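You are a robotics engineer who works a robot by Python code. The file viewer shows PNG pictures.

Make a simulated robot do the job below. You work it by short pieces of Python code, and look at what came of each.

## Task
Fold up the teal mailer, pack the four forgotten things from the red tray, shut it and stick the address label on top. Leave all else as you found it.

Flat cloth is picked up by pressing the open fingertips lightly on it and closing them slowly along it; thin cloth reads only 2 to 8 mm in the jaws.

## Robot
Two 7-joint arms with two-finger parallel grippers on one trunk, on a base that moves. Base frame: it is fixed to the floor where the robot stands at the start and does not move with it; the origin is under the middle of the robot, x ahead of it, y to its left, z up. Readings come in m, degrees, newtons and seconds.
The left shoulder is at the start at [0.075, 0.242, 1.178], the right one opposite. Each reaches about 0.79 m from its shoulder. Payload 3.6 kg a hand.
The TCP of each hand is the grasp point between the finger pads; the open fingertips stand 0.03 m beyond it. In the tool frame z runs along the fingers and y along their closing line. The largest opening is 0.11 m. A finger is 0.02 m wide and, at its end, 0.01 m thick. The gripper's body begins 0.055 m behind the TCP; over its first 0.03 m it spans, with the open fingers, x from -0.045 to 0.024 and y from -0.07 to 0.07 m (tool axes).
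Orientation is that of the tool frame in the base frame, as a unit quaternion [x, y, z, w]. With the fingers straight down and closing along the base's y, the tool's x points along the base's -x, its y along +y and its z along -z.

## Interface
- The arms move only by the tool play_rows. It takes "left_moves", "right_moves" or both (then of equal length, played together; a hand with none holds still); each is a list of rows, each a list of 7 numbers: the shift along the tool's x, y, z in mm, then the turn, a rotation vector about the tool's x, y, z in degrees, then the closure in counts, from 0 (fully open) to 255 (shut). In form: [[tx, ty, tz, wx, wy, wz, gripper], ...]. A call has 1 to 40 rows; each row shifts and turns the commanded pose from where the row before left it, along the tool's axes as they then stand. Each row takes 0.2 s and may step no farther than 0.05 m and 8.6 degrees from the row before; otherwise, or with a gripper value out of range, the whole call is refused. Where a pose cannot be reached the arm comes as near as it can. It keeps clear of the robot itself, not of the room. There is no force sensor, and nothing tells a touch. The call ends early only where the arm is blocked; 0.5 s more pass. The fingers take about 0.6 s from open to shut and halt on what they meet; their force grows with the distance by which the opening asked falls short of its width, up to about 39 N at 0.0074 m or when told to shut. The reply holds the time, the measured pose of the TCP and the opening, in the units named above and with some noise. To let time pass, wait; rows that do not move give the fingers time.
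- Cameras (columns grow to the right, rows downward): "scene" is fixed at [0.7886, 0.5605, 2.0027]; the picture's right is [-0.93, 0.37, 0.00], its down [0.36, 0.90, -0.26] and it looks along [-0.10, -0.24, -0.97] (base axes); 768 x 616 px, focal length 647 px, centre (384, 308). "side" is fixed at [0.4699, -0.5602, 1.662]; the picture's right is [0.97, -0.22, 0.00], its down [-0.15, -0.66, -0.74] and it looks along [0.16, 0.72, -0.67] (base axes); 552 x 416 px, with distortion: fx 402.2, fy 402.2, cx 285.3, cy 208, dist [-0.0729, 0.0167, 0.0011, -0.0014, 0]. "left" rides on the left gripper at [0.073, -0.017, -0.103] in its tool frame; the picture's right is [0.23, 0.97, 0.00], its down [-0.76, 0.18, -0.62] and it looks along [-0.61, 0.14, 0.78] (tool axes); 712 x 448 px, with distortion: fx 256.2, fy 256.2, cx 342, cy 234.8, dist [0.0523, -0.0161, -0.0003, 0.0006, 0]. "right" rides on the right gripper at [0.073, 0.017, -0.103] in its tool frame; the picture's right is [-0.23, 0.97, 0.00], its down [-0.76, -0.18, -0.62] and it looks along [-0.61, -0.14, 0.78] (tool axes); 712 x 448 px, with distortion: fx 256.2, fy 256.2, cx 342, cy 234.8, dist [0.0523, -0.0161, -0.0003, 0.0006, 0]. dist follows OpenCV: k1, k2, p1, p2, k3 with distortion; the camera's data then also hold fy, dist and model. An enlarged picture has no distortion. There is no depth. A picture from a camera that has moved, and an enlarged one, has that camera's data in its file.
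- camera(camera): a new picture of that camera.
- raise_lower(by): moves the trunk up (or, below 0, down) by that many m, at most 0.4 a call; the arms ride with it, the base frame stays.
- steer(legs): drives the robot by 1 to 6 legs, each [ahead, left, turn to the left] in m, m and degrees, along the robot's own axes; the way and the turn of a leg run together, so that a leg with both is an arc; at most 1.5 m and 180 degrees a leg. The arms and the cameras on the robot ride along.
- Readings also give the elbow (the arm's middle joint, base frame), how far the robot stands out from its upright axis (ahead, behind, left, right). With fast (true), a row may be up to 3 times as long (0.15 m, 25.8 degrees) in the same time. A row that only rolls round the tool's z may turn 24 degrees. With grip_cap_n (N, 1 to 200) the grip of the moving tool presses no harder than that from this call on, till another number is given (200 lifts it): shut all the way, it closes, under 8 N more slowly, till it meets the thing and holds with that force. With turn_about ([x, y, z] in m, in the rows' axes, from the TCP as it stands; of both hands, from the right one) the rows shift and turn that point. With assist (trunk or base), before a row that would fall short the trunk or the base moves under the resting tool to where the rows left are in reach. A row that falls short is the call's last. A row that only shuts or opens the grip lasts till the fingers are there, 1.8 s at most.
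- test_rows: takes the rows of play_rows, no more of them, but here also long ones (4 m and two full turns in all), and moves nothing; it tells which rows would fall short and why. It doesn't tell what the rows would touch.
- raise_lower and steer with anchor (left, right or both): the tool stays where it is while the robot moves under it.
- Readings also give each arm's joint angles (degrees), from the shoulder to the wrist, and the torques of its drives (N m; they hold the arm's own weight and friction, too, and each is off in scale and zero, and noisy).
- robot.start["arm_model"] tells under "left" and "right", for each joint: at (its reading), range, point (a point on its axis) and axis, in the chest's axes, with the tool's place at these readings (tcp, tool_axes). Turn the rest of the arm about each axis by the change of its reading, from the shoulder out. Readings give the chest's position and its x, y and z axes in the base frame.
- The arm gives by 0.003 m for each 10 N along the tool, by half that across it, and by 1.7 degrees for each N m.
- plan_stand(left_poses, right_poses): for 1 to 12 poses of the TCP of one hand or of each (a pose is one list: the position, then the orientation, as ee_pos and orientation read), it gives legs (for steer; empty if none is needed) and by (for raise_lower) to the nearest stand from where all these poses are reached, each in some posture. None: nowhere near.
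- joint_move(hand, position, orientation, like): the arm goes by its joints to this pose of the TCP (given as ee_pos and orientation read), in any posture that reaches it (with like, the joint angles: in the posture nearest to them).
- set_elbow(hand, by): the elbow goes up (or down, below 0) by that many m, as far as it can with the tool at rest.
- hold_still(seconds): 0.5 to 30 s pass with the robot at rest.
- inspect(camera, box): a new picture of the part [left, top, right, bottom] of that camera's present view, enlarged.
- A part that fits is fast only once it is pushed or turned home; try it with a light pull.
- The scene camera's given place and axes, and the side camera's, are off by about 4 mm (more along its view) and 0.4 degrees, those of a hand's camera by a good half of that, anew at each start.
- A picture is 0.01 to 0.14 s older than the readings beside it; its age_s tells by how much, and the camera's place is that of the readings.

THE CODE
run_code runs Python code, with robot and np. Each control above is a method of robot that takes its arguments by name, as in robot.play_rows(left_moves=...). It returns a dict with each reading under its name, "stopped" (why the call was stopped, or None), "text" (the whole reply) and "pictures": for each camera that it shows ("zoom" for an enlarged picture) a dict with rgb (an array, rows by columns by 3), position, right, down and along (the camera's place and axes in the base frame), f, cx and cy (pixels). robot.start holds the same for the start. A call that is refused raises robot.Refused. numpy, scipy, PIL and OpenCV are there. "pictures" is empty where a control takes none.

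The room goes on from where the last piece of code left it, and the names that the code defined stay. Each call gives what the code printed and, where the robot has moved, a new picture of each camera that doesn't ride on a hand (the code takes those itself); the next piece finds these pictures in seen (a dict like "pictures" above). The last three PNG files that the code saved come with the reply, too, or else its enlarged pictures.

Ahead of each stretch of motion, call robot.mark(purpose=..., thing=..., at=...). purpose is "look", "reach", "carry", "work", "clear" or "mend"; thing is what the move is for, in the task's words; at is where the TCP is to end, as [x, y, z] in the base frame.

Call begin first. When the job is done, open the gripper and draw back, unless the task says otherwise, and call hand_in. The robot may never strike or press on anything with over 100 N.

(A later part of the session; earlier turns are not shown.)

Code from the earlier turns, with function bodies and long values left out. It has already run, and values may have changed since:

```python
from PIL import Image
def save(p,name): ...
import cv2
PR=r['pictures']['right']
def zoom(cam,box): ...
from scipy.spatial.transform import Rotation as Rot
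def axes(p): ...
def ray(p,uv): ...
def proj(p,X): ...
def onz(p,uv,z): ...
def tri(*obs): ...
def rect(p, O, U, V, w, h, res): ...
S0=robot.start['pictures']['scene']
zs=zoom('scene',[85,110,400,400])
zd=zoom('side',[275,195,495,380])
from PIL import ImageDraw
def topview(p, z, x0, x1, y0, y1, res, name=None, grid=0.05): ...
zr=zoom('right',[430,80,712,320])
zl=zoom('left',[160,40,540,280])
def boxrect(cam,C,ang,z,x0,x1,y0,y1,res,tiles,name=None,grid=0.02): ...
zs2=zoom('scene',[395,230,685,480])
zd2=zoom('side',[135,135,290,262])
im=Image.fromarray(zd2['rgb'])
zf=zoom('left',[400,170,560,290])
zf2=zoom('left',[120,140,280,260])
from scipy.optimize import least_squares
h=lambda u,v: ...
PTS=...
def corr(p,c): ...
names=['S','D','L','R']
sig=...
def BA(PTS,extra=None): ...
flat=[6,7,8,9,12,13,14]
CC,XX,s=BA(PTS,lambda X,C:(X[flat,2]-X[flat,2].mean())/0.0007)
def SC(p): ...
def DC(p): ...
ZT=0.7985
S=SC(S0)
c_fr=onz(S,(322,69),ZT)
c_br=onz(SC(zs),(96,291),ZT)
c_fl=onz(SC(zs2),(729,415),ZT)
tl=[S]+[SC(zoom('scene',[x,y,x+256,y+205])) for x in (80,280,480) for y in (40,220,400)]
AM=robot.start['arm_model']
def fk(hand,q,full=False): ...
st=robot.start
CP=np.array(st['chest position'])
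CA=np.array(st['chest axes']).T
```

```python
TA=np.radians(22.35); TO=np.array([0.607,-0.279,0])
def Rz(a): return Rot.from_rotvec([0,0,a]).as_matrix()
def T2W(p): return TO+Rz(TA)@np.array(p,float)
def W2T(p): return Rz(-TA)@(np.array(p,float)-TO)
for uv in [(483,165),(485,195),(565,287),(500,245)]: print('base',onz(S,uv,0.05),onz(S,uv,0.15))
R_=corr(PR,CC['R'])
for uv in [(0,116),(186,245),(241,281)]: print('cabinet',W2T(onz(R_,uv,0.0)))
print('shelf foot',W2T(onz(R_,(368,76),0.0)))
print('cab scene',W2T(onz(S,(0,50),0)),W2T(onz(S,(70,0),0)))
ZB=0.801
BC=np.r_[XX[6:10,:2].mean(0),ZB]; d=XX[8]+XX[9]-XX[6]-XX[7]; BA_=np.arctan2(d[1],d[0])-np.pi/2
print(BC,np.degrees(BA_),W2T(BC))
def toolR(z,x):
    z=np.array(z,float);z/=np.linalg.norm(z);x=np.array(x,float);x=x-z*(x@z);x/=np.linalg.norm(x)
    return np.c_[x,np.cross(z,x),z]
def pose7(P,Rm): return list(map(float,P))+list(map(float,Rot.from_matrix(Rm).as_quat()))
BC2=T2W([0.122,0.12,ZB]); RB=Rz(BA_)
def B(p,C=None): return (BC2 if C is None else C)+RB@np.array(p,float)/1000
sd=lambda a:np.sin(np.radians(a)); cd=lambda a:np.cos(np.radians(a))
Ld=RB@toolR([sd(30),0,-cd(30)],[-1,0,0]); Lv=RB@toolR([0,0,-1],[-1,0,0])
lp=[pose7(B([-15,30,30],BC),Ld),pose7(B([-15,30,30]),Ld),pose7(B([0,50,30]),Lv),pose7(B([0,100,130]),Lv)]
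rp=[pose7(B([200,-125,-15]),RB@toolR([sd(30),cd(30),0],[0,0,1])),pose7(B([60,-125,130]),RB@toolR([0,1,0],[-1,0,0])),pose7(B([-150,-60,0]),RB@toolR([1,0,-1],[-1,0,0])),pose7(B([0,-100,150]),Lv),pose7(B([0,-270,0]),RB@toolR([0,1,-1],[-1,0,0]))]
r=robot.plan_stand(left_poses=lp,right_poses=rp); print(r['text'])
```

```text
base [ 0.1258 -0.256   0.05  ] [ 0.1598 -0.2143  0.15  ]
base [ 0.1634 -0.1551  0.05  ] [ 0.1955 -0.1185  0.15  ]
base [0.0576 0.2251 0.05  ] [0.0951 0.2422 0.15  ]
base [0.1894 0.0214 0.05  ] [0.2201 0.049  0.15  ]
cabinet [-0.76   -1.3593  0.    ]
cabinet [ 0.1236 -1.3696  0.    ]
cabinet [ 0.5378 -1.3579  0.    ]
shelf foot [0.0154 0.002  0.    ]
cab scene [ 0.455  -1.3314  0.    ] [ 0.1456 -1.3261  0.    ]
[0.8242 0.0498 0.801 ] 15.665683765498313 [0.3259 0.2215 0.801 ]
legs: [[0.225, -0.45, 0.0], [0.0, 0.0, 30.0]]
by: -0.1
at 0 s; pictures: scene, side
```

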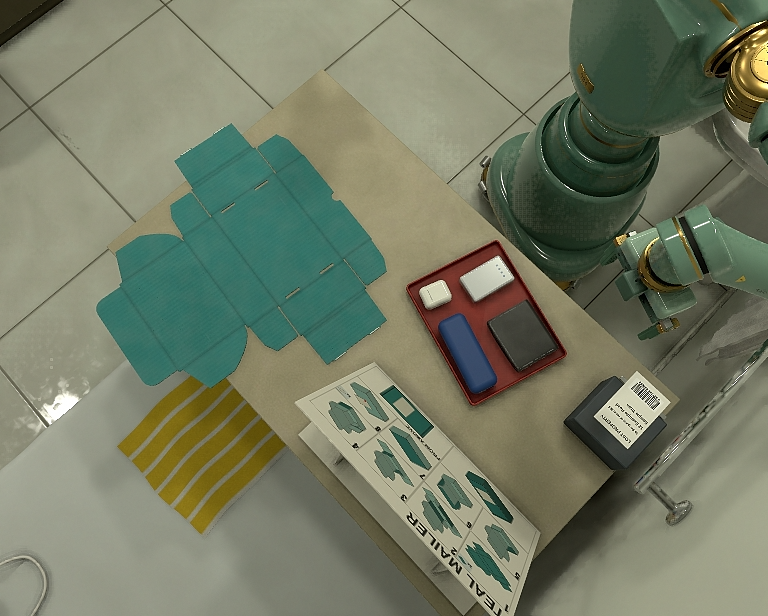

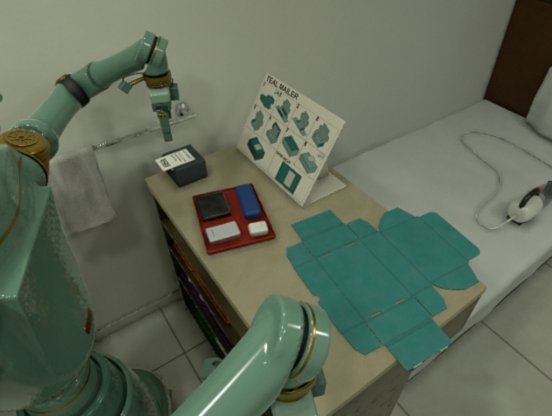

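```python
def rotm(a,t):
    c,s=np.cos(t),np.sin(t);x,y,z=a;C=1-c
    return np.array([[c+x*x*C,x*y*C-z*s,x*z*C+y*s],[y*x*C+z*s,c+y*y*C,y*z*C-x*s],[z*x*C-y*s,z*y*C+x*s,c+z*z*C]])
MD={}
for hand in AM:
    m=AM[hand];A=np.array(m['axis']);A/=np.linalg.norm(A,axis=1)[:,None]
    U,_,Vt=np.linalg.svd(np.array(m['tool_axes']).T)
    MD[hand]=dict(A=A,P=np.array(m['point']),at=np.array(m['at']),rg=np.array(m['range']),tcp=np.array(m['tcp']),R=U@Vt)
def fkj(hand,q):
    m=MD[hand];Rm=np.eye(3);t=np.zeros(3);ps=np.zeros((7,3));ax=np.zeros((7,3))
    for i in range(7):
        ps[i]=Rm@m['P'][i]+t;ax[i]=Rm@m['A'][i]
        Ri=rotm(m['A'][i],np.radians(q[i]-m['at'][i]));Rm=Rm@Ri;t=ps[i]-Rm@m['P'][i]
    P=Rm@m['tcp']+t
    J=np.vstack([np.cross(ax,P-ps).T,ax.T])
    return P,Rm@m['R'],J,ps
def logR(Rm):
    w=np.array([Rm[2,1]-Rm[1,2],Rm[0,2]-Rm[2,0],Rm[1,0]-Rm[0,1]])/2;s=np.linalg.norm(w);c=(np.trace(Rm)-1)/2
    if s<1e-6 and c<0: return Rot.from_matrix(Rm).as_rotvec()
    return w*(np.arctan2(s,c)/s) if s>1e-9 else w
def ik(hand,P,Rm,q0,chest,it=60,centre=0.1):
    cp,ca=chest;Pl=ca.T@(P-cp);Rl=ca.T@Rm;q=np.array(q0,float);rg=MD[hand]['rg'];mid=rg.mean(1);hw=(rg[:,1]-rg[:,0])/2
    W=np.array([1,1,1,.25,.25,.25])
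    for k in range(it):
        p,r,J,_=fkj(hand,q);e=np.r_[Pl-p,logR(Rl@r.T)]*W;Jw=J*W[:,None]
        n=np.linalg.norm(e)
        if n>0.08:e=e*0.08/n
        free=np.ones(7)
        for _ in range(2):
            Jf=Jw*free;Ji=Jf.T@np.linalg.inv(Jf@Jf.T+1e-4*np.eye(6))
            dq=Ji@e
            if k<it-12: dq+=free*((np.eye(7)-Ji@Jf)@(-centre*((q-mid)/hw)**5))
            qn=q+np.degrees(dq);bad=(qn<rg[:,0])|(qn>rg[:,1])
            if not bad.any():break
            free[bad]=0;q[bad]=np.clip(qn[bad],rg[bad,0],rg[bad,1])
        q=np.clip(q+np.degrees(dq),rg[:,0],rg[:,1])
    p,r,J,_=fkj(hand,q)
    return q,np.linalg.norm(Pl-p)*1000,np.degrees(np.linalg.norm(logR(Rl@r.T))),np.min(np.minimum(q-rg[:,0],rg[:,1]-q))
def chest_at(tx,ty,head,by,tilt=8.8,fw=0.057):
    Rm=Rz(np.radians(head));return T2W([tx,ty,1.182+by])+Rm@np.array([fw,0,0]),Rm@rotm([0,1,0],np.radians(tilt))
def unp(p): return np.array(p[:3]),Rot.from_quat(p[3:]).as_matrix()
import time;t0=time.time()
for stand in [(-0.36,0.12,16,0),(-0.36,0.12,16,-0.1),(-0.36,0.05,22,-0.1),(-0.415,-0.01,30,-0.1)]:
    ch=chest_at(*stand);print(stand)
    for hand,ps in (('left',lp),('right',rp)):
        for p in ps:
            q,ep,er,mg=ik(hand,*unp(p),MD[hand]['at'],ch);print('  ',hand,q.round(0),round(ep),round(er),round(mg))
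print(time.time()-t0)
```

```text
(-0.36, 0.12, 16, 0)
   left [ 55.  23. -47.  72.  53. -83.  57.] 0 0 46
   left [  46.   25.  -66.  113.   53. -113.  105.] 0 0 31
   left [  67.   26.  -76.   93.   98. -111.   99.] 0 0 49
   left [  85.   37.  -82.  104.  115. -112.  102.] 0 0 40
   right [ 49.  10. -41.  22. 162. -58.  74.] 77 13 2
   right [ 39.  14. -18.  70. 138. -93.  34.] 0 0 26
   right [  25.   14.  -81.  118.   16. -123.  119.] 0 0 26
   right [  97.   19.  -94.   95.  120. -103.  108.] 0 0 42
   right [ 47.  50. -59.  85. 125. -70.  31.] 0 0 39
(-0.36, 0.12, 16, -0.1)
   left [ 63.  26. -47.  82.  66. -99.  66.] 0 0 49
   left [  74.   29.  -81.  122.   80. -119.  125.] 0 0 22
   left [  87.   29.  -85.  100.  115. -111.  107.] 0 0 44
   left [ 104.   37.  -90.  104.  132. -113.  104.] 0 0 32
   right [ 50.   3. -11.  39. 124. -66.  96.] 0 0 26
   right [ 44.  21. -22.  84. 138. -85.  46.] 0 0 26
   right [  57.   11.  -96.  132.   77. -164.  172.] 8 2 0
   right [ 111.   19.  -95.   94.  136. -108.  109.] 0 0 28
   right [ 58.  58. -61.  98. 130. -74.  44.] 0 0 34
(-0.36, 0.05, 22, -0.1)
   left [ 64.  24. -43.  76.  66. -96.  54.] 0 0 47
   left [  68.   34.  -73.  124.   77. -116.  111.] 0 0 20
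   left [  85.   31.  -83.  100.  115. -113.   98.] 0 0 44
   left [ 103.   39.  -88.  102.  132. -115.   95.] 0 0 32
   right [ 43.   7. -19.  54. 124. -50.  97.] 0 0 30
   right [ 41.  25. -28.  93. 132. -68.  43.] 0 0 32
   right [  53.    5.  -93.  123.   74. -164.  172.] 19 5 0
   right [ 112.   16.  -96.   94.  136. -106.  116.] 0 0 28
   right [ 59.  63. -68. 109. 121. -60.  51.] 0 0 35
(-0.415, -0.01, 30, -0.1)
   left [ 81.   3. -40.  25.  59. -73.  20.] 0 0 23
   left [  63.   27.  -61.  107.   73. -107.   84.] 0 0 37
   left [  83.   20.  -75.   76.  112. -117.   79.] 0 0 43
   left [  98.   26.  -82.   77.  129. -121.   77.] 0 0 35
   right [ 49.   4.  -9.  41. 122. -51.  90.] 0 0 27
   right [ 44.  24. -25.  86. 129. -65.  42.] 0 0 35
   right [  56.    1.  -87.  111.   77. -164.  172.] 10 2 0
   right [ 109.   14.  -93.   80.  136. -111.  116.] 0 0 28
   right [ 60.  61. -67. 105. 117. -56.  57.] 0 0 39
0.9153594970703125
at 0 s; pictures: none, as the robot has not moved
```

```python
from scipy.spatial.transform import Slerp
# ---------- box model (mm, flat coordinates, z=0 top face) ----------
def mir(p): return [(x,-y) for x,y in p]
earF=[(-80,115),(-80,184),(-84,187),(-130,187),(-143,162),(-146,115)]
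earB=[(-x,y) for x,y in earF]
wing=[(150,107),(152,117),(158,128),(167,139),(180,149),(195,159),(213,169),(269,169),(291,107)]
outer=[(-78,118),(-78,189.5),(78,189.5),(78,118)];spine=[(-74,189.5),(-74,196),(74,196),(74,189.5)]
inner=[(-73.5,196),(-71,265.5),(-55,265.5),(-53,268),(-28,268),(-26,265.5),(26,265.5),(28,268),(53,268),(55,265.5),(71,265.5),(73.5,196)]
PAN={'base':(None,None,None,[(-76.5,-118),(-76.5,118),(76.5,118),(76.5,-118)]),
'F':('base',(-76.5,0),(0,1,0),[(-76.5,-115),(-76.5,115),(-147.5,115),(-147.5,-115)]),
'K':('base',(76.5,0),(0,-1,0),[(76.5,-115),(76.5,115),(148,115),(148,-115)]),
'lid':('K',(148,0),(0,-1,0),[(148,-107),(148,107),(297.5,107),(297.5,-107)]),
'tuck':('lid',(297.5,0),(0,-1,0),[(297.5,-102),(297.5,102),(340,102),(355,96),(362,80),(362,-80),(355,-96),(340,-102)][1:]+[(297.5,-102)])}
for s_,sg,m_ in (('L',1,lambda p:p),('R',-1,mir)):
    ax=(sg,0,0)
    PAN['eF'+s_]=('F',(0,115*sg),ax,m_(earF));PAN['eK'+s_]=('K',(0,115*sg),ax,m_(earB));PAN['w'+s_]=('lid',(0,107*sg),ax,m_(wing))
    PAN['o'+s_]=('base',(0,118*sg),ax,m_(outer));PAN['s'+s_]=('o'+s_,(0,189.5*sg),ax,m_(spine));PAN['i'+s_]=('s'+s_,(0,196*sg),ax,m_(inner))
def panT(name,A):
    par,hp,ax,_=PAN[name]
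    if par is None: return np.eye(3),np.zeros(3)
    Rp,tp=panT(par,A);Rm=rotm(ax,np.radians(A.get(name,0)));hp=np.array([hp[0],hp[1],-0.8])
    return Rp@Rm,Rp@(hp-Rm@hp)+tp
def panpt(name,A,xyz):
    Rm,t=panT(name,A);xyz=np.atleast_2d(np.array(xyz,float))
    if xyz.shape[1]==2: xyz=np.c_[xyz,np.zeros(len(xyz))]
    return xyz@Rm.T+t
from matplotlib.path import Path as MPath
PS={}
for n,(a,b,c,poly) in PAN.items():
    p=np.array(poly,float);g=np.array([(x,y) for x in np.arange(p[:,0].min(),p[:,0].max(),7) for y in np.arange(p[:,1].min(),p[:,1].max(),7)])
    g=g[MPath(p).contains_points(g)];e=[]
    for i in range(len(p)):
        k=max(1,int(np.linalg.norm(p[i]-p[i-1])/4));e+=[p[i-1]+(p[i]-p[i-1])*j/k for j in range(k)]
    PS[n]=np.vstack([g,e])
BOX={'C':BC.copy(),'R':Rz(BA_)}
def B(p): return BOX['C']+(np.array(p,float)/1000)@BOX['R'].T
def W2B(P): return (np.array(P,float)-BOX['C'])@BOX['R']*1000
def BR(z,x): return BOX['R']@toolR(z,x)
def overlay(p,A,name=None,scale=1,only=None,col=(255,255,0)):
    im=Image.fromarray(p['rgb']);im=im.resize((im.width*scale,im.height*scale),Image.LANCZOS);d=ImageDraw.Draw(im)
    for n,v in PAN.items():
        if only and n not in only: continue
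        q=panpt(n,A,v[3]);q=np.vstack([q,q[:1]])
        q=np.vstack([np.linspace(q[i],q[i+1],8) for i in range(len(q)-1)]);W=B(q)
        cam=(W-p['position'])@axes(p).T;uv=(proj(p,W)+0.5)*scale-0.5
        ok=(cam[:,2]>0.02)&(np.hypot(cam[:,0],cam[:,1])<1.8*cam[:,2])
        for i in range(len(uv)-1):
            if ok[i] and ok[i+1]: d.line([tuple(uv[i]),tuple(uv[i+1])],fill=col)
    if name: im.save(name)
    return im
# ---------- hand model (tool frame mm) ----------
def handboxes(hand,w):
    cy=-17 if hand=='left' else 17
    return {'f+':[(-10,w/2,0),(10,w/2+10,30)],'f-':[(-10,-w/2-10,0),(10,-w/2,30)],'r+':[(-11,w/2,-55),(11,w/2+17,0)],'r-':[(-11,-w/2-17,-55),(11,-w/2,0)],
      'body':[(-45,-70,-85),(24,70,-55)],'body2':[(-45,-70,-135),(35,70,-85)],'cam':[(20,cy-28,-135),(92,cy+28,-88)],'wrist':[(-48,-48,-245),(48,48,-135)]}
def handdist(hand,P,Rm,w,W):
    L=(W-P)@Rm*1000;out={}
    for n,(lo,hi) in handboxes(hand,w).items():
        q=np.maximum(np.array(lo)-L,L-np.array(hi));out[n]=(np.linalg.norm(np.maximum(q,0),axis=1)+np.minimum(q.max(1),0)).min()
    return out
def handpts(hand,P,Rm,w,step=12):
    o=[]
    for n,(lo,hi) in handboxes(hand,w).items():
        g=[np.linspace(lo[i],hi[i],max(2,int((hi[i]-lo[i])/step)+1)) for i in range(3)]
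        G=np.stack(np.meshgrid(*g,indexing='ij'),-1).reshape(-1,3);s=((G==np.array(lo))|(G==np.array(hi))).any(1);o.append(G[s])
    return P+np.vstack(o)@Rm.T/1000
def tabledist(W):
    t=(W-TO)@Rz(TA)*1000;q=np.maximum(np.array([0,0,0])-t,t-np.array([579,978,ZT*1000]));return (np.linalg.norm(np.maximum(q,0),axis=1)+np.minimum(q.max(1),0)).min()
def clear(hand,P,Rm,w,A,thr=8):
    o=[]
    for n in PAN:
        d=handdist(hand,P,Rm,w,B(panpt(n,A,PS[n])));k=min(d,key=d.get)
        if d[k]<thr:o.append('%s/%s %.0f'%(n,k,d[k]))
    t=tabledist(handpts(hand,P,Rm,w))
    if t<thr:o.append('table %.0f'%t)
    return o
def drawhand(im,p,hand,P,Rm,w,scale=1,col=(255,0,255)):
    d=ImageDraw.Draw(im)
    for n,(lo,hi) in handboxes(hand,w).items():
        c=np.array([[(lo,hi)[(i>>k)&1][k] for k in range(3)] for i in range(8)]);uv=(proj(p,P+c@Rm.T/1000)+0.5)*scale-0.5
        for i in range(8):
            for k in range(3):
                if not (i>>k)&1:d.line([tuple(uv[i]),tuple(uv[i|1<<k])],fill=col)
# ---------- motion helpers ----------
LAST=dict(robot.start);CMD={}
def meas(hand,r=None):
    r=r or LAST;return np.array(r[hand+'_ee_pos']),Rot.from_quat(r[hand+'_orientation']).as_matrix()
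def sync(hand): CMD[hand]=meas(hand)+(CMD[hand][2] if hand in CMD else 110.,)
def upd(r):
    LAST.update({k:v for k,v in r.items() if k!='pictures'});return r
for hd in ('left','right'):sync(hd)
def chest(): return np.array(LAST['chest position']),np.array(LAST['chest axes']).T
def cnt(w): return int(np.clip(round(255*(1-w/110.)),0,255))
def K(P,Rm,w,v=40,om=7.5): return (np.array(P,float),Rm,float(w),v,om)
def tip(P,Rm,off=(0,0,30)): return np.array(P)-Rm@np.array(off,float)/1000
def path(start,keys,sm=1.6,n=None):
    Ps=[start[0]];Rs=[start[1]];ws=[start[2]];ts=[0]
    for P,Rm,w,v,om in keys:
        dt=max(np.linalg.norm(P-Ps[-1])*1000/v,np.degrees(np.linalg.norm(logR(Rs[-1].T@Rm)))/om,abs(w-ws[-1])/40,1e-3)
        Ps.append(P);Rs.append(Rm);ws.append(w);ts.append(ts[-1]+dt)
    ts=np.array(ts);Ps=np.array(Ps);sl=Slerp(ts,Rot.from_matrix(Rs));tot=ts[-1]+sm
    N=max(int(np.ceil(tot)),n or 0);out=[]
    for k in range(1,N+1):
        tt=np.clip(k*tot/N-np.linspace(0,sm,9),0,ts[-1])
        out.append((np.array([np.interp(tt,ts,Ps[:,i]).mean() for i in range(3)]),sl(tt).mean().as_matrix(),float(np.interp(tt,ts,ws).mean())))
    return out
def torows(start,ps):
    rows=[];P0,R0=start[:2]
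    for P,Rm,w in ps:
        rows.append([float(x) for x in np.r_[R0.T@(P-P0)*1000,np.degrees(logR(R0.T@Rm))]]+[cnt(w)]);P0,R0=P,Rm
    return rows
def simik(hand,ps,ch=None,q=None,show=False):
    q=np.array(LAST[hand+'_joint angles']) if q is None else q;ch=ch or chest();worst=[0,0,999,0]
    for i,(P,Rm,w) in enumerate(ps):
        q1,ep,er,mg=ik(hand,P,Rm,q,ch,it=18,centre=0.1);worst=[max(worst[0],ep),max(worst[1],er),min(worst[2],mg),max(worst[3],np.abs(q1-q).max())];q=q1
        if show:print(i,q.round(0),round(ep,1),round(er,1))
    return q,np.round(worst,1)
def test(left=None,right=None):
    for hd,ps in (('left',left),('right',right)):
        if ps: print(hd,len(ps),'rows:',robot.test_rows(**{hd+'_moves':torows(CMD[hd],ps[:40])})['text'],'| own',simik(hd,ps))
def report():
    for hd in ('left','right'):
        P,Rm=meas(hd);print(hd,'B',W2B(P).round(1),'err mm',((P-CMD[hd][0])@BOX['R']*1000).round(1),'deg',np.degrees(logR(Rm@CMD[hd][1].T)@BOX['R']).round(1),'w',round(LAST[hd+'_gripper_width']*1000,1),'q',np.round(LAST[hd+'_joint angles']).astype(int).tolist())
def go(left=None,right=None,quiet=False,**kw):
    n=max(len(left or []),len(right or []));mv={}
    for hd,ps in (('left',left),('right',right)):
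        if ps: mv[hd]=list(ps)+[ps[-1]]*(n-len(ps))
    for a in range(0,n,40):
        r=upd(robot.play_rows(**{hd+'_moves':torows(CMD[hd],ps[a:a+40]) for hd,ps in mv.items()},**kw))
        for hd,ps in mv.items():CMD[hd]=ps[a:a+40][-1]
        if r['stopped']: print('STOPPED',r['stopped']);print(r['text']);break
    if not quiet: print('t',r['time'],'rows',n);report()
    return r
def mark(purpose,thing,at): robot.mark(purpose=purpose,thing=thing,at=[round(float(x),3) for x in at])
print('ok')
```

```text
Traceback (most recent call last):
  File "code12", line 28, in <module>
    from matplotlib.path import Path as MPath
ModuleNotFoundError: No module named 'matplotlib'
at 0 s; pictures: none, as the robot has not moved
```

```python
PS={}
for n,(a,b,c,poly) in PAN.items():
    p=np.array(poly,float);g=np.array([(x,y) for x in np.arange(p[:,0].min(),p[:,0].max(),7) for y in np.arange(p[:,1].min(),p[:,1].max(),7)])
    g=g[[cv2.pointPolygonTest(p.astype(np.float32),(float(x),float(y)),False)>=0 for x,y in g]];e=[]
    for i in range(len(p)):
        k=max(1,int(np.linalg.norm(p[i]-p[i-1])/4));e+=[p[i-1]+(p[i]-p[i-1])*j/k for j in range(k)]
    PS[n]=np.vstack([g,e])
BOX={'C':BC.copy(),'R':Rz(BA_)}
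def B(p): return BOX['C']+(np.array(p,float)/1000)@BOX['R'].T
def W2B(P): return (np.array(P,float)-BOX['C'])@BOX['R']*1000
def BR(z,x): return BOX['R']@toolR(z,x)
def overlay(p,A,name=None,scale=1,only=None,col=(255,255,0)):
    im=Image.fromarray(p['rgb']);im=im.resize((im.width*scale,im.height*scale),Image.LANCZOS);d=ImageDraw.Draw(im)
    for n,v in PAN.items():
        if only and n not in only: continue
        q=panpt(n,A,v[3]);q=np.vstack([q,q[:1]])
        q=np.vstack([np.linspace(q[i],q[i+1],8) for i in range(len(q)-1)]);W=B(q)
        cam=(W-p['position'])@axes(p).T;uv=(proj(p,W)+0.5)*scale-0.5
        ok=(cam[:,2]>0.02)&(np.hypot(cam[:,0],cam[:,1])<1.8*cam[:,2])
        for i in range(len(uv)-1):
            if ok[i] and ok[i+1]: d.line([tuple(uv[i]),tuple(uv[i+1])],fill=col)
    if name: im.save(name)
    return im
def handboxes(hand,w):
    cy=-17 if hand=='left' else 17
    return {'f+':[(-10,w/2,0),(10,w/2+10,30)],'f-':[(-10,-w/2-10,0),(10,-w/2,30)],'r+':[(-11,w/2,-55),(11,w/2+17,0)],'r-':[(-11,-w/2-17,-55),(11,-w/2,0)],
      'body':[(-45,-70,-85),(24,70,-55)],'body2':[(-45,-70,-135),(35,70,-85)],'cam':[(20,cy-28,-135),(92,cy+28,-88)],'wrist':[(-48,-48,-245),(48,48,-135)]}
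def handdist(hand,P,Rm,w,W):
    L=(W-P)@Rm*1000;out={}
    for n,(lo,hi) in handboxes(hand,w).items():
        q=np.maximum(np.array(lo)-L,L-np.array(hi));out[n]=(np.linalg.norm(np.maximum(q,0),axis=1)+np.minimum(q.max(1),0)).min()
    return out
def handpts(hand,P,Rm,w,step=12):
    o=[]
    for n,(lo,hi) in handboxes(hand,w).items():
        g=[np.linspace(lo[i],hi[i],max(2,int((hi[i]-lo[i])/step)+1)) for i in range(3)]
        G=np.stack(np.meshgrid(*g,indexing='ij'),-1).reshape(-1,3);s=((G==np.array(lo))|(G==np.array(hi))).any(1);o.append(G[s])
    return P+np.vstack(o)@Rm.T/1000
def tabledist(W):
    t=(W-TO)@Rz(TA)*1000;q=np.maximum(np.array([0,0,0])-t,t-np.array([579,978,ZT*1000]));return (np.linalg.norm(np.maximum(q,0),axis=1)+np.minimum(q.max(1),0)).min()
def clear(hand,P,Rm,w,A,thr=8):
    o=[]
    for n in PAN:
        d=handdist(hand,P,Rm,w,B(panpt(n,A,PS[n])));k=min(d,key=d.get)
        if d[k]<thr:o.append('%s/%s %.0f'%(n,k,d[k]))
    t=tabledist(handpts(hand,P,Rm,w))
    if t<thr:o.append('table %.0f'%t)
    return o
def drawhand(im,p,hand,P,Rm,w,scale=1,col=(255,0,255)):
    d=ImageDraw.Draw(im)
    for n,(lo,hi) in handboxes(hand,w).items():
        c=np.array([[(lo,hi)[(i>>k)&1][k] for k in range(3)] for i in range(8)]);uv=(proj(p,P+c@Rm.T/1000)+0.5)*scale-0.5
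        for i in range(8):
            for k in range(3):
                if not (i>>k)&1:d.line([tuple(uv[i]),tuple(uv[i|1<<k])],fill=col)
LAST=dict(robot.start);CMD={}
def meas(hand,r=None):
    r=r or LAST;return np.array(r[hand+'_ee_pos']),Rot.from_quat(r[hand+'_orientation']).as_matrix()
def sync(hand): CMD[hand]=meas(hand)+(CMD[hand][2] if hand in CMD else 110.,)
def upd(r):
    LAST.update({k:v for k,v in r.items() if k!='pictures'});return r
for hd in ('left','right'):sync(hd)
def chest(): return np.array(LAST['chest position']),np.array(LAST['chest axes']).T
def cnt(w): return int(np.clip(round(255*(1-w/110.)),0,255))
def K(P,Rm,w,v=40,om=7.5): return (np.array(P,float),Rm,float(w),v,om)
def tip(P,Rm,off=(0,0,30)): return np.array(P)-Rm@np.array(off,float)/1000
def path(start,keys,sm=1.6,n=None):
    Ps=[start[0]];Rs=[start[1]];ws=[start[2]];ts=[0]
    for P,Rm,w,v,om in keys:
        dt=max(np.linalg.norm(P-Ps[-1])*1000/v,np.degrees(np.linalg.norm(logR(Rs[-1].T@Rm)))/om,abs(w-ws[-1])/40,1e-3)
        Ps.append(P);Rs.append(Rm);ws.append(w);ts.append(ts[-1]+dt)
    ts=np.array(ts);Ps=np.array(Ps);sl=Slerp(ts,Rot.from_matrix(Rs));tot=ts[-1]+sm
    N=max(int(np.ceil(tot)),n or 0);out=[]
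    for k in range(1,N+1):
        tt=np.clip(k*tot/N-np.linspace(0,sm,9),0,ts[-1])
        out.append((np.array([np.interp(tt,ts,Ps[:,i]).mean() for i in range(3)]),sl(tt).mean().as_matrix(),float(np.interp(tt,ts,ws).mean())))
    return out
def torows(start,ps):
    rows=[];P0,R0=start[:2]
    for P,Rm,w in ps:
        rows.append([float(x) for x in np.r_[R0.T@(P-P0)*1000,np.degrees(logR(R0.T@Rm))]]+[cnt(w)]);P0,R0=P,Rm
    return rows
def simik(hand,ps,ch=None,q=None,show=False):
    q=np.array(LAST[hand+'_joint angles']) if q is None else q;ch=ch or chest();worst=[0,0,999,0]
    for i,(P,Rm,w) in enumerate(ps):
        q1,ep,er,mg=ik(hand,P,Rm,q,ch,it=18,centre=0.1);worst=[max(worst[0],ep),max(worst[1],er),min(worst[2],mg),max(worst[3],np.abs(q1-q).max())];q=q1
        if show:print(i,q.round(0),round(ep,1),round(er,1))
    return q.round(),np.round(worst,1)
def test(left=None,right=None):
    for hd,ps in (('left',left),('right',right)):
        if ps: print(hd,len(ps),'rows:',robot.test_rows(**{hd+'_moves':torows(CMD[hd],ps[:40])})['text'],'| own',simik(hd,ps))
def report():
    for hd in ('left','right'):
        P,Rm=meas(hd);print(hd,'B',W2B(P).round(1),'err mm',((P-CMD[hd][0])@BOX['R']*1000).round(1),'deg',np.degrees(logR(Rm@CMD[hd][1].T)@BOX['R']).round(1),'w',round(LAST[hd+'_gripper_width']*1000,1),'q',np.round(LAST[hd+'_joint angles']).astype(int).tolist())
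def go(left=None,right=None,quiet=False,**kw):
    n=max(len(left or []),len(right or []));mv={}
    for hd,ps in (('left',left),('right',right)):
        if ps: mv[hd]=list(ps)+[ps[-1]]*(n-len(ps))
    for a in range(0,n,40):
        r=upd(robot.play_rows(**{hd+'_moves':torows(CMD[hd],ps[a:a+40]) for hd,ps in mv.items()},**kw))
        for hd,ps in mv.items():CMD[hd]=ps[a:a+40][-1]
        if r['stopped']: print('STOPPED',r['stopped']);print(r['text']);break
    if not quiet: print('t',r['time'],'rows',n);report()
    return r
def mark(purpose,thing,at): robot.mark(purpose=purpose,thing=thing,at=[round(float(x),3) for x in at])
# check hand model against pictures
z1=SC(zoom('scene',[590,190,768,350])); im=Image.fromarray(z1['rgb']); drawhand(im,z1,'left',*CMD['left']); im.save('a.png')
z2=DC(zoom('side',[95,20,215,150])); im=Image.fromarray(z2['rgb']).resize((1104,834),Image.LANCZOS); drawhand(im,z2,'left',*CMD['left'],scale=2); im.save('b.png')
# candidate stands, key poses at the planned box place
BOX['C']=BC2.copy()
Lt=BR([sd(40),0,-cd(40)],[-1,0,0]);Lv=BR([0,0,-1],[-1,0,0])
kp={'left':[(tip(BC+RB@[0,0.06,0],Lt),Lt),(tip(B([0,60,0]),Lt),Lt),(tip(B([0,60,0]),Lv),Lv)]+[(tip(B(p),BR(z,x)),BR(z,x)) for p,z,x in [([95,175,35],[0,-1,-.5],[-1,0,0]),([-95,175,35],[0,-1,-.5],[-1,0,0]),([0,250,5],[0,-1,-1.3],[-1,0,0]),([0,120,160],[0,0,-1],[-1,0,0])]],
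'right':[(tip(B(p),BR(z,x)),BR(z,x)) for p,z,x in [([190,-110,-20],[.4,1,0],[-1,0,0]),([190,-110,-20],[.4,1,0],[0,0,1]),([85,-90,110],[0,1,0],[-1,0,0]),([0,-90,90],[0,1,-.2],[-1,0,0]),([-125,-60,-20],[.63,.44,-.64],[-1,-.7,0]),([-125,-60,-20],[.45,.6,-.5],[-1,0,0]),([95,-175,35],[0,1,-.5],[-1,0,0]),([-95,-175,35],[0,1,-.5],[-1,0,0]),([0,-280,-40],[0,1,-1],[-1,0,0]),([0,-140,150],[0,0,-1],[-1,0,0])]]}
for stand in [(-0.36,0.08,19,-0.1),(-0.36,0.08,19,-0.06),(-0.39,0.08,19,-0.1,15,0.09)]:
    ch=chest_at(*stand);print(stand)
    for hand,ps in kp.items():
        for P,Rm in ps:
            q,ep,er,mg=ik(hand,P,Rm,MD[hand]['at'],ch);print('  ',hand,q.round(0),round(ep),round(er),round(mg))
BOX['C']=BC.copy()
```

```text
(-0.36, 0.08, 19, -0.1)
   left [ 55.  31. -40.  87.  55. -86.  55.] 0 0 54
   left [  51.   36.  -63.  130.   59. -118.  107.] 0 0 14
   left [  85.   32.  -83.  101.  115. -112.  101.] 0 0 43
   left [  60.   29.  -19.   48.  142. -127.   46.] 0 0 22
   left [ 20.  67. -20. 105. 154. -87.  32.] 0 0 10
   left [  51.   58.  -37.   84.  137. -108.   47.] 0 0 27
   left [ 115.   41.  -93.  101.  143. -117.   96.] 0 0 21
   right [ 46.   4.  -8.  46. 123. -73.  12.] 0 0 27
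   right [ 46.   6. -12.  46. 127. -71. 100.] 0 0 29
   right [ 44.  17. -23.  80. 135. -82.  42.] 0 0 29
   right [ 44.  38. -43. 105. 128. -57.  45.] 0 0 36
   right [  47.   25.  -89.  139.   29. -109.  100.] 0 0 5
   right [ 26.  34. -66. 140.  24. -73. 120.] 0 0 4
   right [ 54.  35. -40.  78. 132. -83.  46.] 0 0 32
   right [ 50.  67. -64. 126. 126. -41.  40.] 0 0 18
   right [ 55.  62. -63. 100. 129. -67.  41.] 0 0 35
   right [ 116.   23.  -96.   98.  141. -108.  111.] 0 0 23
(-0.36, 0.08, 19, -0.06)
   left [ 52.  30. -40.  84.  50. -79.  52.] 0 0 53
   left [  42.   34.  -60.  127.   47. -111.   99.] 0 0 17
   left [  77.   31.  -80.   99.  108. -112.   99.] 0 0 45
   left [  60.   26.  -16.   40.  137. -127.   39.] 0 0 27
   left [ 18.  63. -21. 100. 151. -88.  28.] 0 0 13
   left [  47.   55.  -36.   81.  132. -105.   42.] 0 0 32
   left [ 107.   42.  -90.  103.  136. -116.   97.] 0 0 28
   right [ 52.   1.   2.  26. 121. -80.   0.] 0 0 24
   right [ 52.   1.  -1.  26. 124. -79.  90.] 0 0 24
   right [ 42.  15. -21.  74. 135. -85.  37.] 0 0 29
   right [ 40.  36. -42. 101. 128. -59.  39.] 0 0 36
   right [ 41.  27. -89. 134.  19. -99.  95.] 0 0 10
   right [ 22.  35. -67. 133.  17. -63. 116.] 0 0 11
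   right [ 51.  32. -39.  74. 131. -84.  40.] 0 0 33
   right [ 43.  64. -63. 121. 125. -41.  34.] 0 0 23
   right [ 50.  59. -62.  96. 127. -65.  36.] 0 0 37
   right [ 111.   24.  -96.   99.  134. -106.  111.] 0 0 30
(-0.39, 0.08, 19, -0.1, 15, 0.09)
   left [ 59.  30. -37.  88.  55. -88.  54.] 0 0 53
   left [  57.   36.  -62.  131.   59. -119.  107.] 0 0 13
   left [  92.   33.  -83.  102.  116. -112.  102.] 0 0 42
   left [  66.   30.  -19.   49.  143. -127.   47.] 0 0 21
   left [ 23.  65. -16. 105. 153. -89.  34.] 0 0 11
   left [  56.   58.  -36.   85.  137. -109.   47.] 0 0 27
   left [ 121.   41.  -93.  102.  143. -117.   97.] 0 0 21
   right [ 51.   5.  -9.  48. 123. -73.  13.] 0 0 28
   right [ 52.   6. -13.  48. 126. -70. 101.] 0 0 29
   right [ 50.  18. -23.  81. 134. -81.  42.] 0 0 30
   right [ 50.  38. -43. 106. 127. -57.  46.] 0 0 37
   right [  52.   24.  -88.  139.   29. -111.   99.] 0 0 5
   right [ 31.  33. -65. 140.  24. -74. 119.] 0 0 4
   right [ 60.  35. -40.  80. 132. -83.  46.] 0 0 32
   right [ 55.  67. -63. 127. 125. -42.  42.] 0 0 17
   right [ 60.  62. -61. 101. 128. -68.  42.] 0 0 36
   right [ 122.   23.  -95.   98.  141. -109.  112.] 0 0 23
at 0 s; pictures: a.png, b.png
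```

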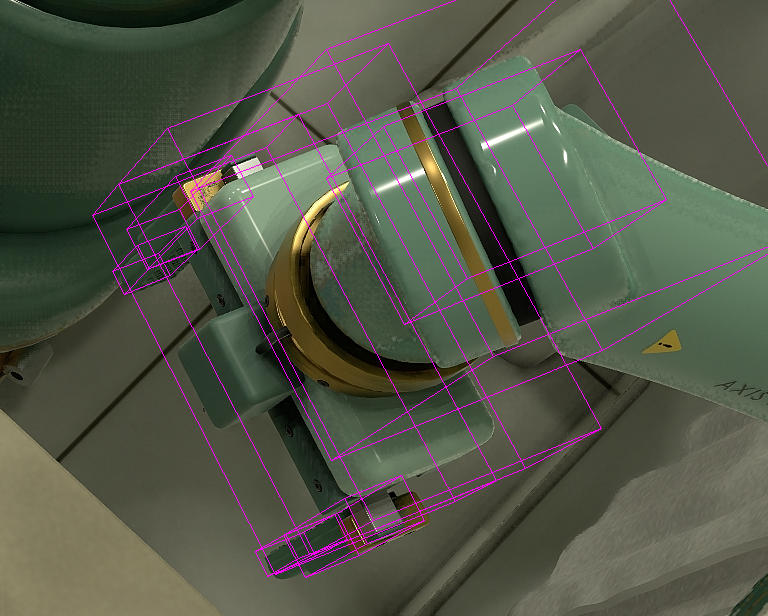

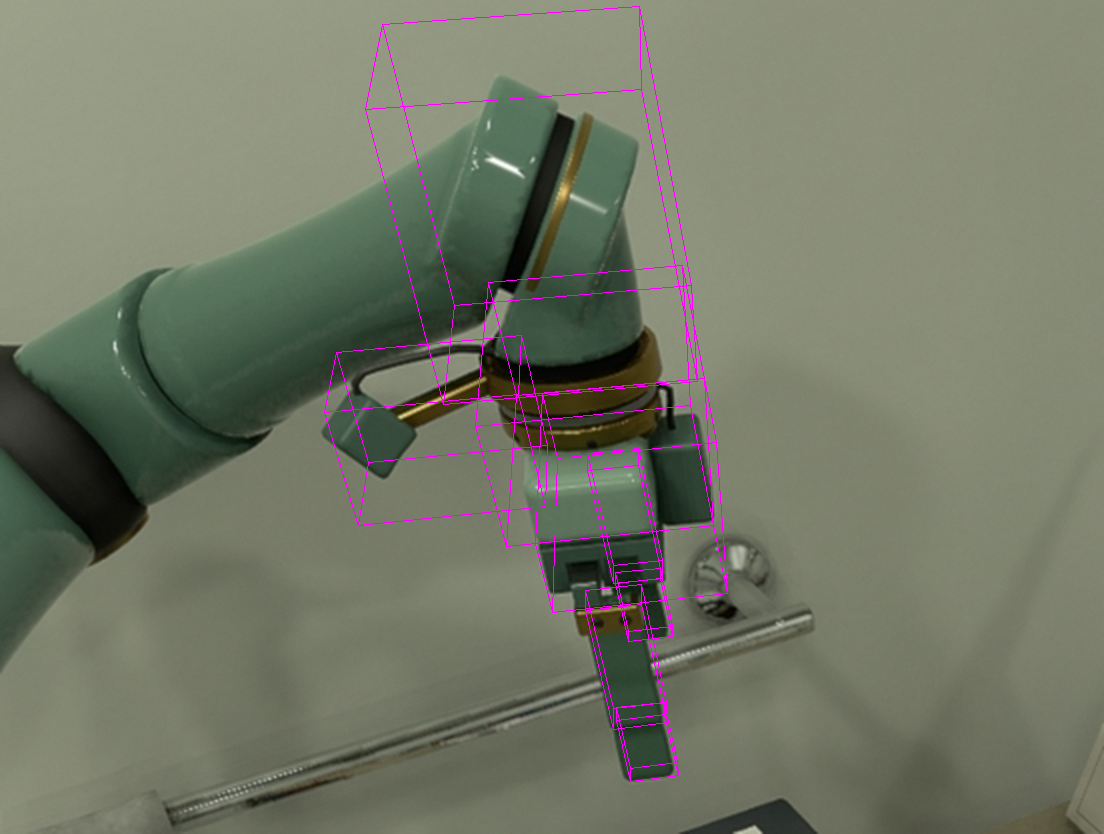

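```python
def handboxes(hand,w):
    cy=-17 if hand=='left' else 17
    return {'f+':[(-10,w/2,0),(10,w/2+10,30)],'f-':[(-10,-w/2-10,0),(10,-w/2,30)],'r+':[(-11,w/2,-55),(11,w/2+16,0)],'r-':[(-11,-w/2-16,-55),(11,-w/2,0)],
      'body':[(-24,-64,-112),(24,64,-55)],'block':[(-46,-19,-118),(-24,19,-68)],'cam':[(56,cy-22,-130),(98,cy+22,-90)],'strut':[(24,cy-10,-140),(60,cy+10,-110)],'wrist':[(-42,-42,-235),(42,42,-112)]}
def leg_to(x,y,head):
    x0,y0,h0=LAST['robot x, y, heading'];th=np.radians(head-h0);d=(Rz(-np.radians(h0))@np.array([x-x0,y-y0,0]))[:2]
    V=np.eye(2) if abs(th)<1e-4 else np.array([[np.sin(th),-(1-np.cos(th))],[1-np.cos(th),np.sin(th)]])/th
    a=np.linalg.solve(V,d);return [float(a[0]),float(a[1]),float(head-h0)]
tg=T2W([-0.37,0.08,0]);lg=leg_to(tg[0],tg[1],19);print(tg,lg)
mark('reach','teal mailer',B([0,60,30]))
r=upd(robot.steer(legs=[lg]));print(r['stopped'],r['robot x, y, heading'])
r=upd(robot.raise_lower(by=-0.07));print(r['text'])
for hd in ('left','right'):sync(hd)
```

```text
[ 0.2344 -0.3457  0.    ] [0.17171542643380125, -0.3845129357229197, 18.9]
None [0.2299, -0.347, 18.6]
time: 4.6
left_ee_pos: [0.4379, 0.1966, 1.0458]
left_orientation: [-0.162, 0.987, -0.001, -0.001]
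left_gripper_width: 0.1099
left_joint angles: [82.2, 89.4, -43.2, 116.8, 163.3, -149.2, 91.0]
left_joint torques: [5.87, 2.96, 5.38, -0.79, -0.06, 0.06, 0.03]
left_elbow: [0.1756, 0.2224, 1.1179]
right_ee_pos: [0.8352, -0.5166, 1.0345]
right_orientation: [-0.161, 0.987, -0.002, 0.001]
right_gripper_width: 0.1102
right_joint angles: [122.3, 59.7, -94.8, 94.9, 145.1, -126.1, 80.4]
right_joint torques: [11.95, -3.9, 9.61, -1.25, -0.1, -0.15, 0.1]
right_elbow: [0.6476, -0.7301, 1.1636]
trunk travel left (down, up): [-0.224, 0.539]
robot x, y, heading: [0.2298, -0.347, 18.6]
stands out: [0.569, 0.282, 0.617, 0.563]
chest position: [0.3059, -0.3193, 1.1097]
chest axes: [[0.9233, 0.3117, -0.2245], [-0.3199, 0.9474, -0.0001], [0.2127, 0.0719, 0.9745]]
at 5 s; pictures: scene, side
```

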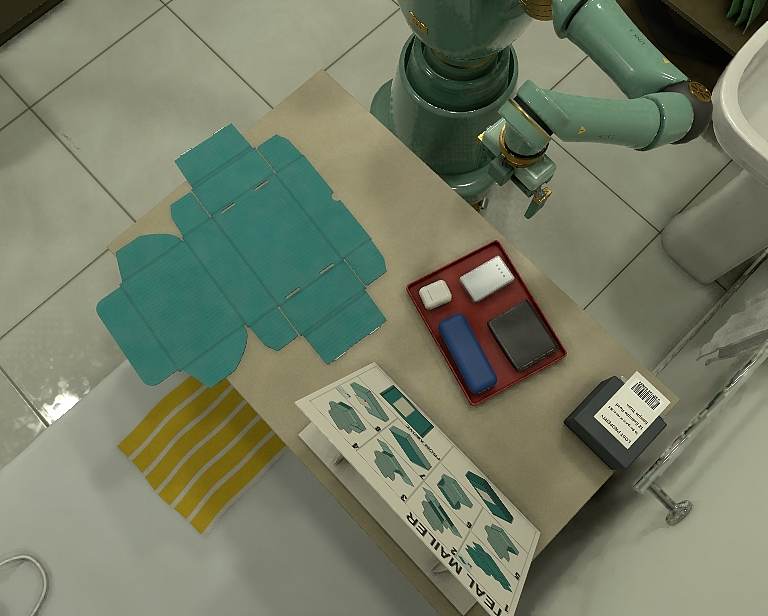

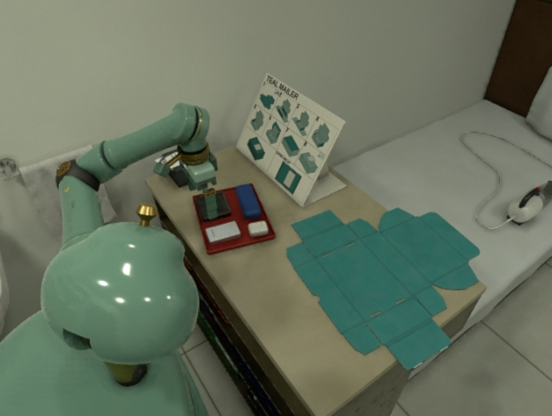

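```python
PL1=robot.camera(camera='left')['pictures']['left']; PR1=robot.camera(camera='right')['pictures']['right']
save(PL1,'a.png')
Lt=BR([sd(40),0,-cd(40)],[-1,0,0]);Lv=BR([0,0,-1],[-1,0,0])
EDGE=(10,0,30)
def B2(p): return BC2+(np.array(p,float)/1000)@RB.T
pl=path(CMD['left'],[K(tip(B([-30,70,90]),Lt,EDGE),Lt,60),K(tip(B([0,60,30]),Lt,EDGE),Lt,60,25)])
Rl0=BR([sd(15),cd(15),0],[0,0,1])
pr=path(CMD['right'],[K(tip(B2([185,-310,-25]),Rl0),Rl0,0)])
test(pl,pr)
for i,p in enumerate(pl): 
    c=clear('left',*p,{},25)
    if c:print(i,c)
for i,p in enumerate(pr): 
    c=clear('right',*p,{},25)
    if c:print(i,c)
```

```text
left 14 rows: every row is in reach | own (array([ 71.,  39., -60.,  89.,  62., -78.,  64.]), array([ 0. ,  0. ,  4.6, 10.5]))
right 20 rows: right hand would fall short: row 15, 16, 17, 18, 19 (row 15: joint 5 at its end (1 is at the shoulder); short by 0.014 m and 6.0 degrees; the last pose is in reach with the trunk moved by -0.1 m; with assist the robot looks for a place from which the rows are in reach) | own (array([  66.,    6.,   82.,   22.,   71., -139.,  117.]), array([64.6,  7.5,  1.5, 45.2]))
at 5 s; pictures: scene, side, a.png
```

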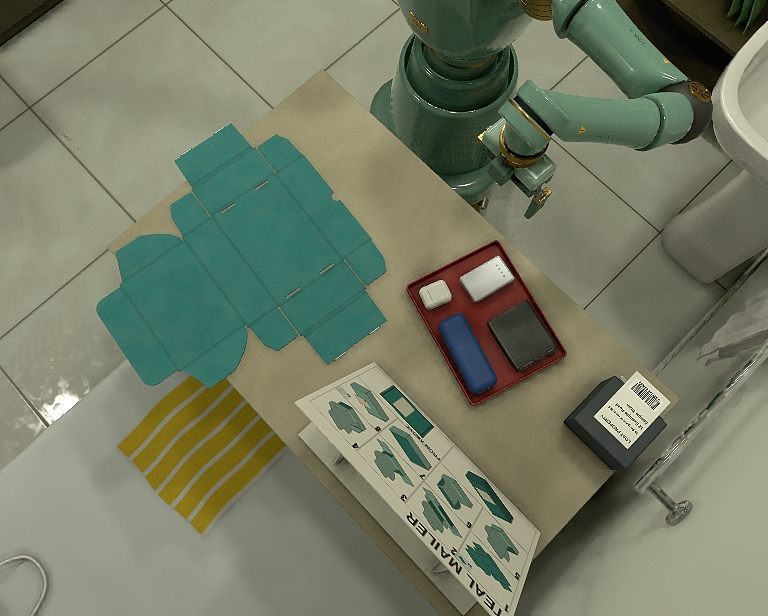

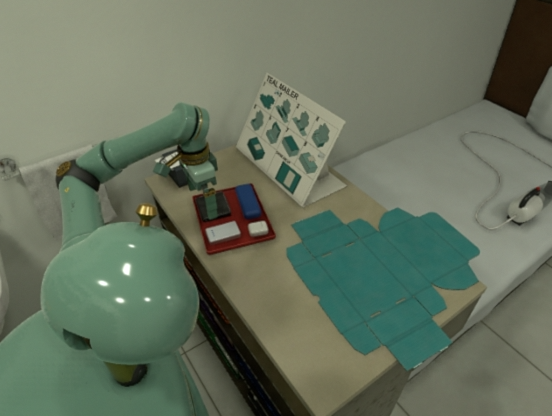

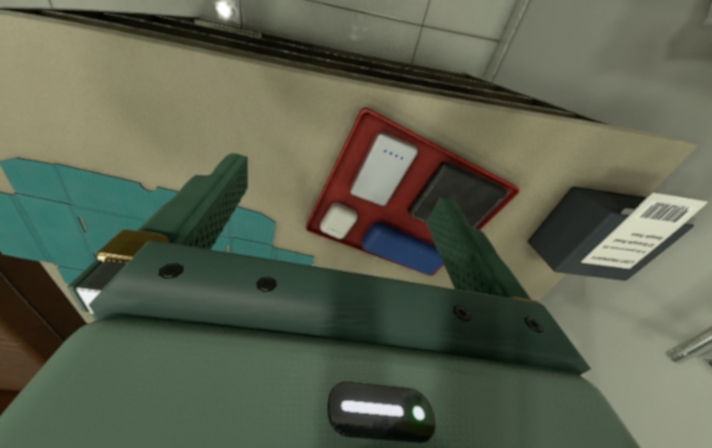

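```python
ch=chest();print(W2T(ch[0]), (ch[0]+ch[1]@MD['right']['P'][1]-BC2)@RB)
for x,y in [(175,-105),(175,-200),(200,-105)]:
  for yaw in (15,25,35):
    for pit in (0,12):
        Rm=BR([sd(yaw)*cd(pit),cd(yaw)*cd(pit),-sd(pit)],[0,0,1])
        q,ep,er,mg=ik('right',tip(B2([x,y,-20]),Rm),Rm,[46,6,-12,46,127,-71,100],ch);print(x,y,yaw,pit,q.round(0),round(ep),round(er),round(mg))
```

```text
[-0.2938  0.0772  1.1097] [-0.3765 -0.3314  0.3046]
175 -105 15 0 [ 54.  -0.   5.  33. 117. -90. 100.] 0 0 23
175 -105 15 12 [ 51.   7. -13.  50. 114. -78. 113.] 0 0 30
175 -105 25 0 [ 42.   2.  -4.  53. 117. -71. 101.] 0 0 25
175 -105 25 12 [ 43.  11. -20.  64. 109. -58. 116.] 0 0 34
175 -105 35 0 [ 35.   3. -10.  65. 113. -52.  99.] 0 0 26
175 -105 35 12 [ 39.  15. -28.  74.  98. -39. 123.] 0 0 38
175 -200 15 0 [  57.    7.   15.   27.  118. -104.  104.] 0 0 25
175 -200 15 12 [ 51.  13.  -4.  47. 119. -92. 115.] 0 0 36
175 -200 25 0 [ 43.   7.   7.  51. 121. -85. 106.] 0 0 30
175 -200 25 12 [ 41.  16.  -9.  63. 115. -73. 117.] 0 0 39
175 -200 35 0 [ 34.   8.   2.  65. 117. -67. 104.] 0 0 31
175 -200 35 12 [ 35.  20. -15.  75. 108. -53. 120.] 0 0 43
200 -105 15 0 [ 68.   0.  19.   6. 108. -91.  87.] 11 0 4
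200 -105 15 12 [ 59.   3.  -7.  34. 112. -82. 106.] 0 0 26
200 -105 25 0 [ 50.  -1.   2.  41. 116. -75.  97.] 0 0 22
200 -105 25 12 [ 48.   7. -17.  54. 109. -62. 112.] 0 0 30
200 -105 35 0 [ 41.   0.  -6.  56. 114. -56.  96.] 0 0 23
200 -105 35 12 [ 43.  11. -25.  66. 101. -42. 118.] 0 0 34
at 5 s; pictures: none, as the robot has not moved
```

```python
def dirz(yaw,pit,side=1): return [sd(yaw)*cd(pit),side*cd(yaw)*cd(pit),-sd(pit)]
Rl0=BR(dirz(15,30),[0,0,1])
pr=path(CMD['right'],[K(tip(B2([200,-215,45]),Rl0),Rl0,0)])
pl=path(CMD['left'],[K(tip(B([-30,70,90]),Lt,EDGE),Lt,60),K(tip(B([0,60,25]),Lt,EDGE),Lt,60,25)],n=len(pr))
test(pl,pr)
if 'every row' in robot.test_rows(right_moves=torows(CMD['right'],pr))['text']:
    mark('reach','teal mailer',pl[-1][0])
    r=go(pl,pr)
    PL2=robot.camera(camera='left')['pictures']['left']; PR2=robot.camera(camera='right')['pictures']['right']
    overlay(corr(PL2,CC['L']),{},'a.png',2); save(PR2,'b.png')
```

```text
left 18 rows: every row is in reach | own (array([ 72.,  40., -63.,  88.,  62., -76.,  65.]), array([0. , 0. , 3.2, 8.7]))
right 18 rows: every row is in reach | own (array([ 68.,  32., -47.,  58., 129., -75., 130.]), array([ 0. ,  0. , 12. ,  5.1]))
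t 9.3 rows 18
left B [-9.1 60.7 53.5] err mm [ 2.5  0.7 -0.9] deg [ 0.1 -0.   0.2] w 59.8 q [57, 30, -36, 88, 54, -88, 54]
right B [   2.6 -362.1   58.8] err mm [ 0.   2.5 -1.2] deg [0.  0.1 0. ] w 0.1 q [76, 36, -66, 59, 142, -65, 123]
at 9 s; pictures: scene, side, a.png, b.png
```

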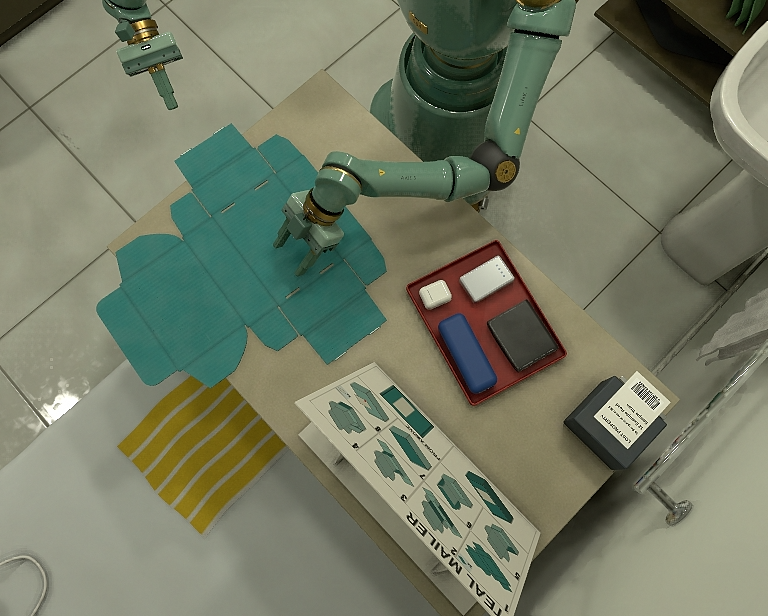

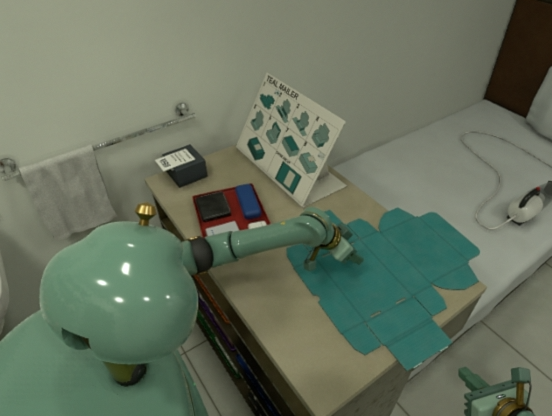

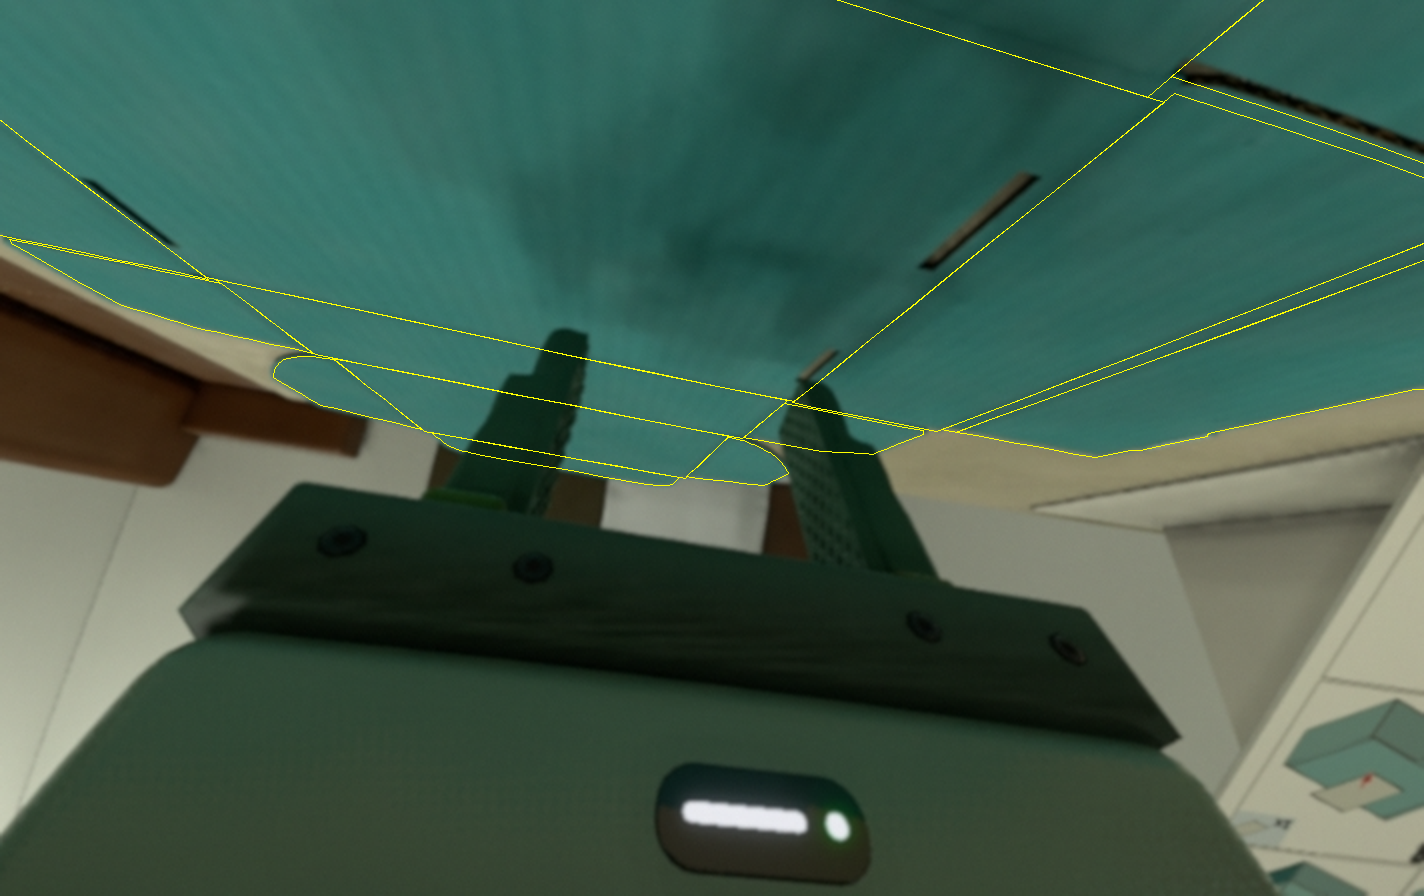

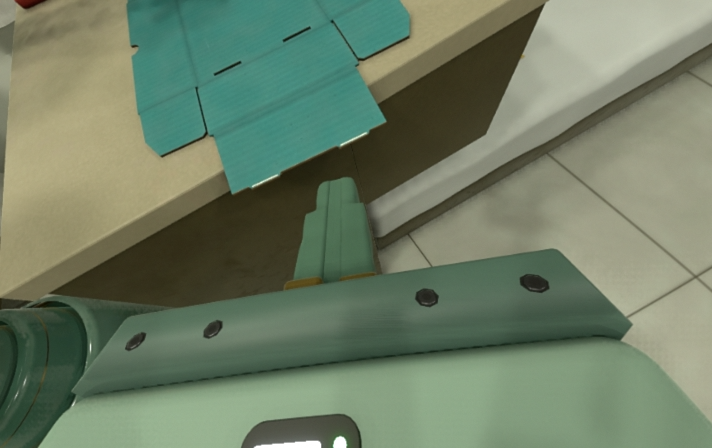

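```python
def readn(n=6):
    rs=[robot.camera(camera='side') for _ in range(n)];upd(rs[-1]);o={}
    for hd in ('left','right'):
        P=np.array([r[hd+'_ee_pos'] for r in rs]);Q=Rot.from_quat([r[hd+'_orientation'] for r in rs])
        o[hd]=(P.mean(0),Q.mean().as_matrix(),P.std(0),np.mean([r[hd+'_joint torques'] for r in rs],0),np.std([r[hd+'_joint torques'] for r in rs],0))
    return o,rs[-1]['time']
r=robot.camera(camera='side');print(r.keys()); print(r['text'])
overlay(corr(PR2,CC['R']),{},'b.png',2)
im=Image.fromarray(PL2['rgb']).resize((1424,896),Image.LANCZOS);drawhand(im,corr(PL2,CC['L']),'left',*meas('left'),59.8,2,(255,0,255));im.crop((400,130,1100,600)).resize((1400,940),Image.LANCZOS).save('a.png')
```

```text
dict_keys(['stopped', 'text', 'taken', 'pictures'])
taken
at 9 s; pictures: b.png, a.png
```

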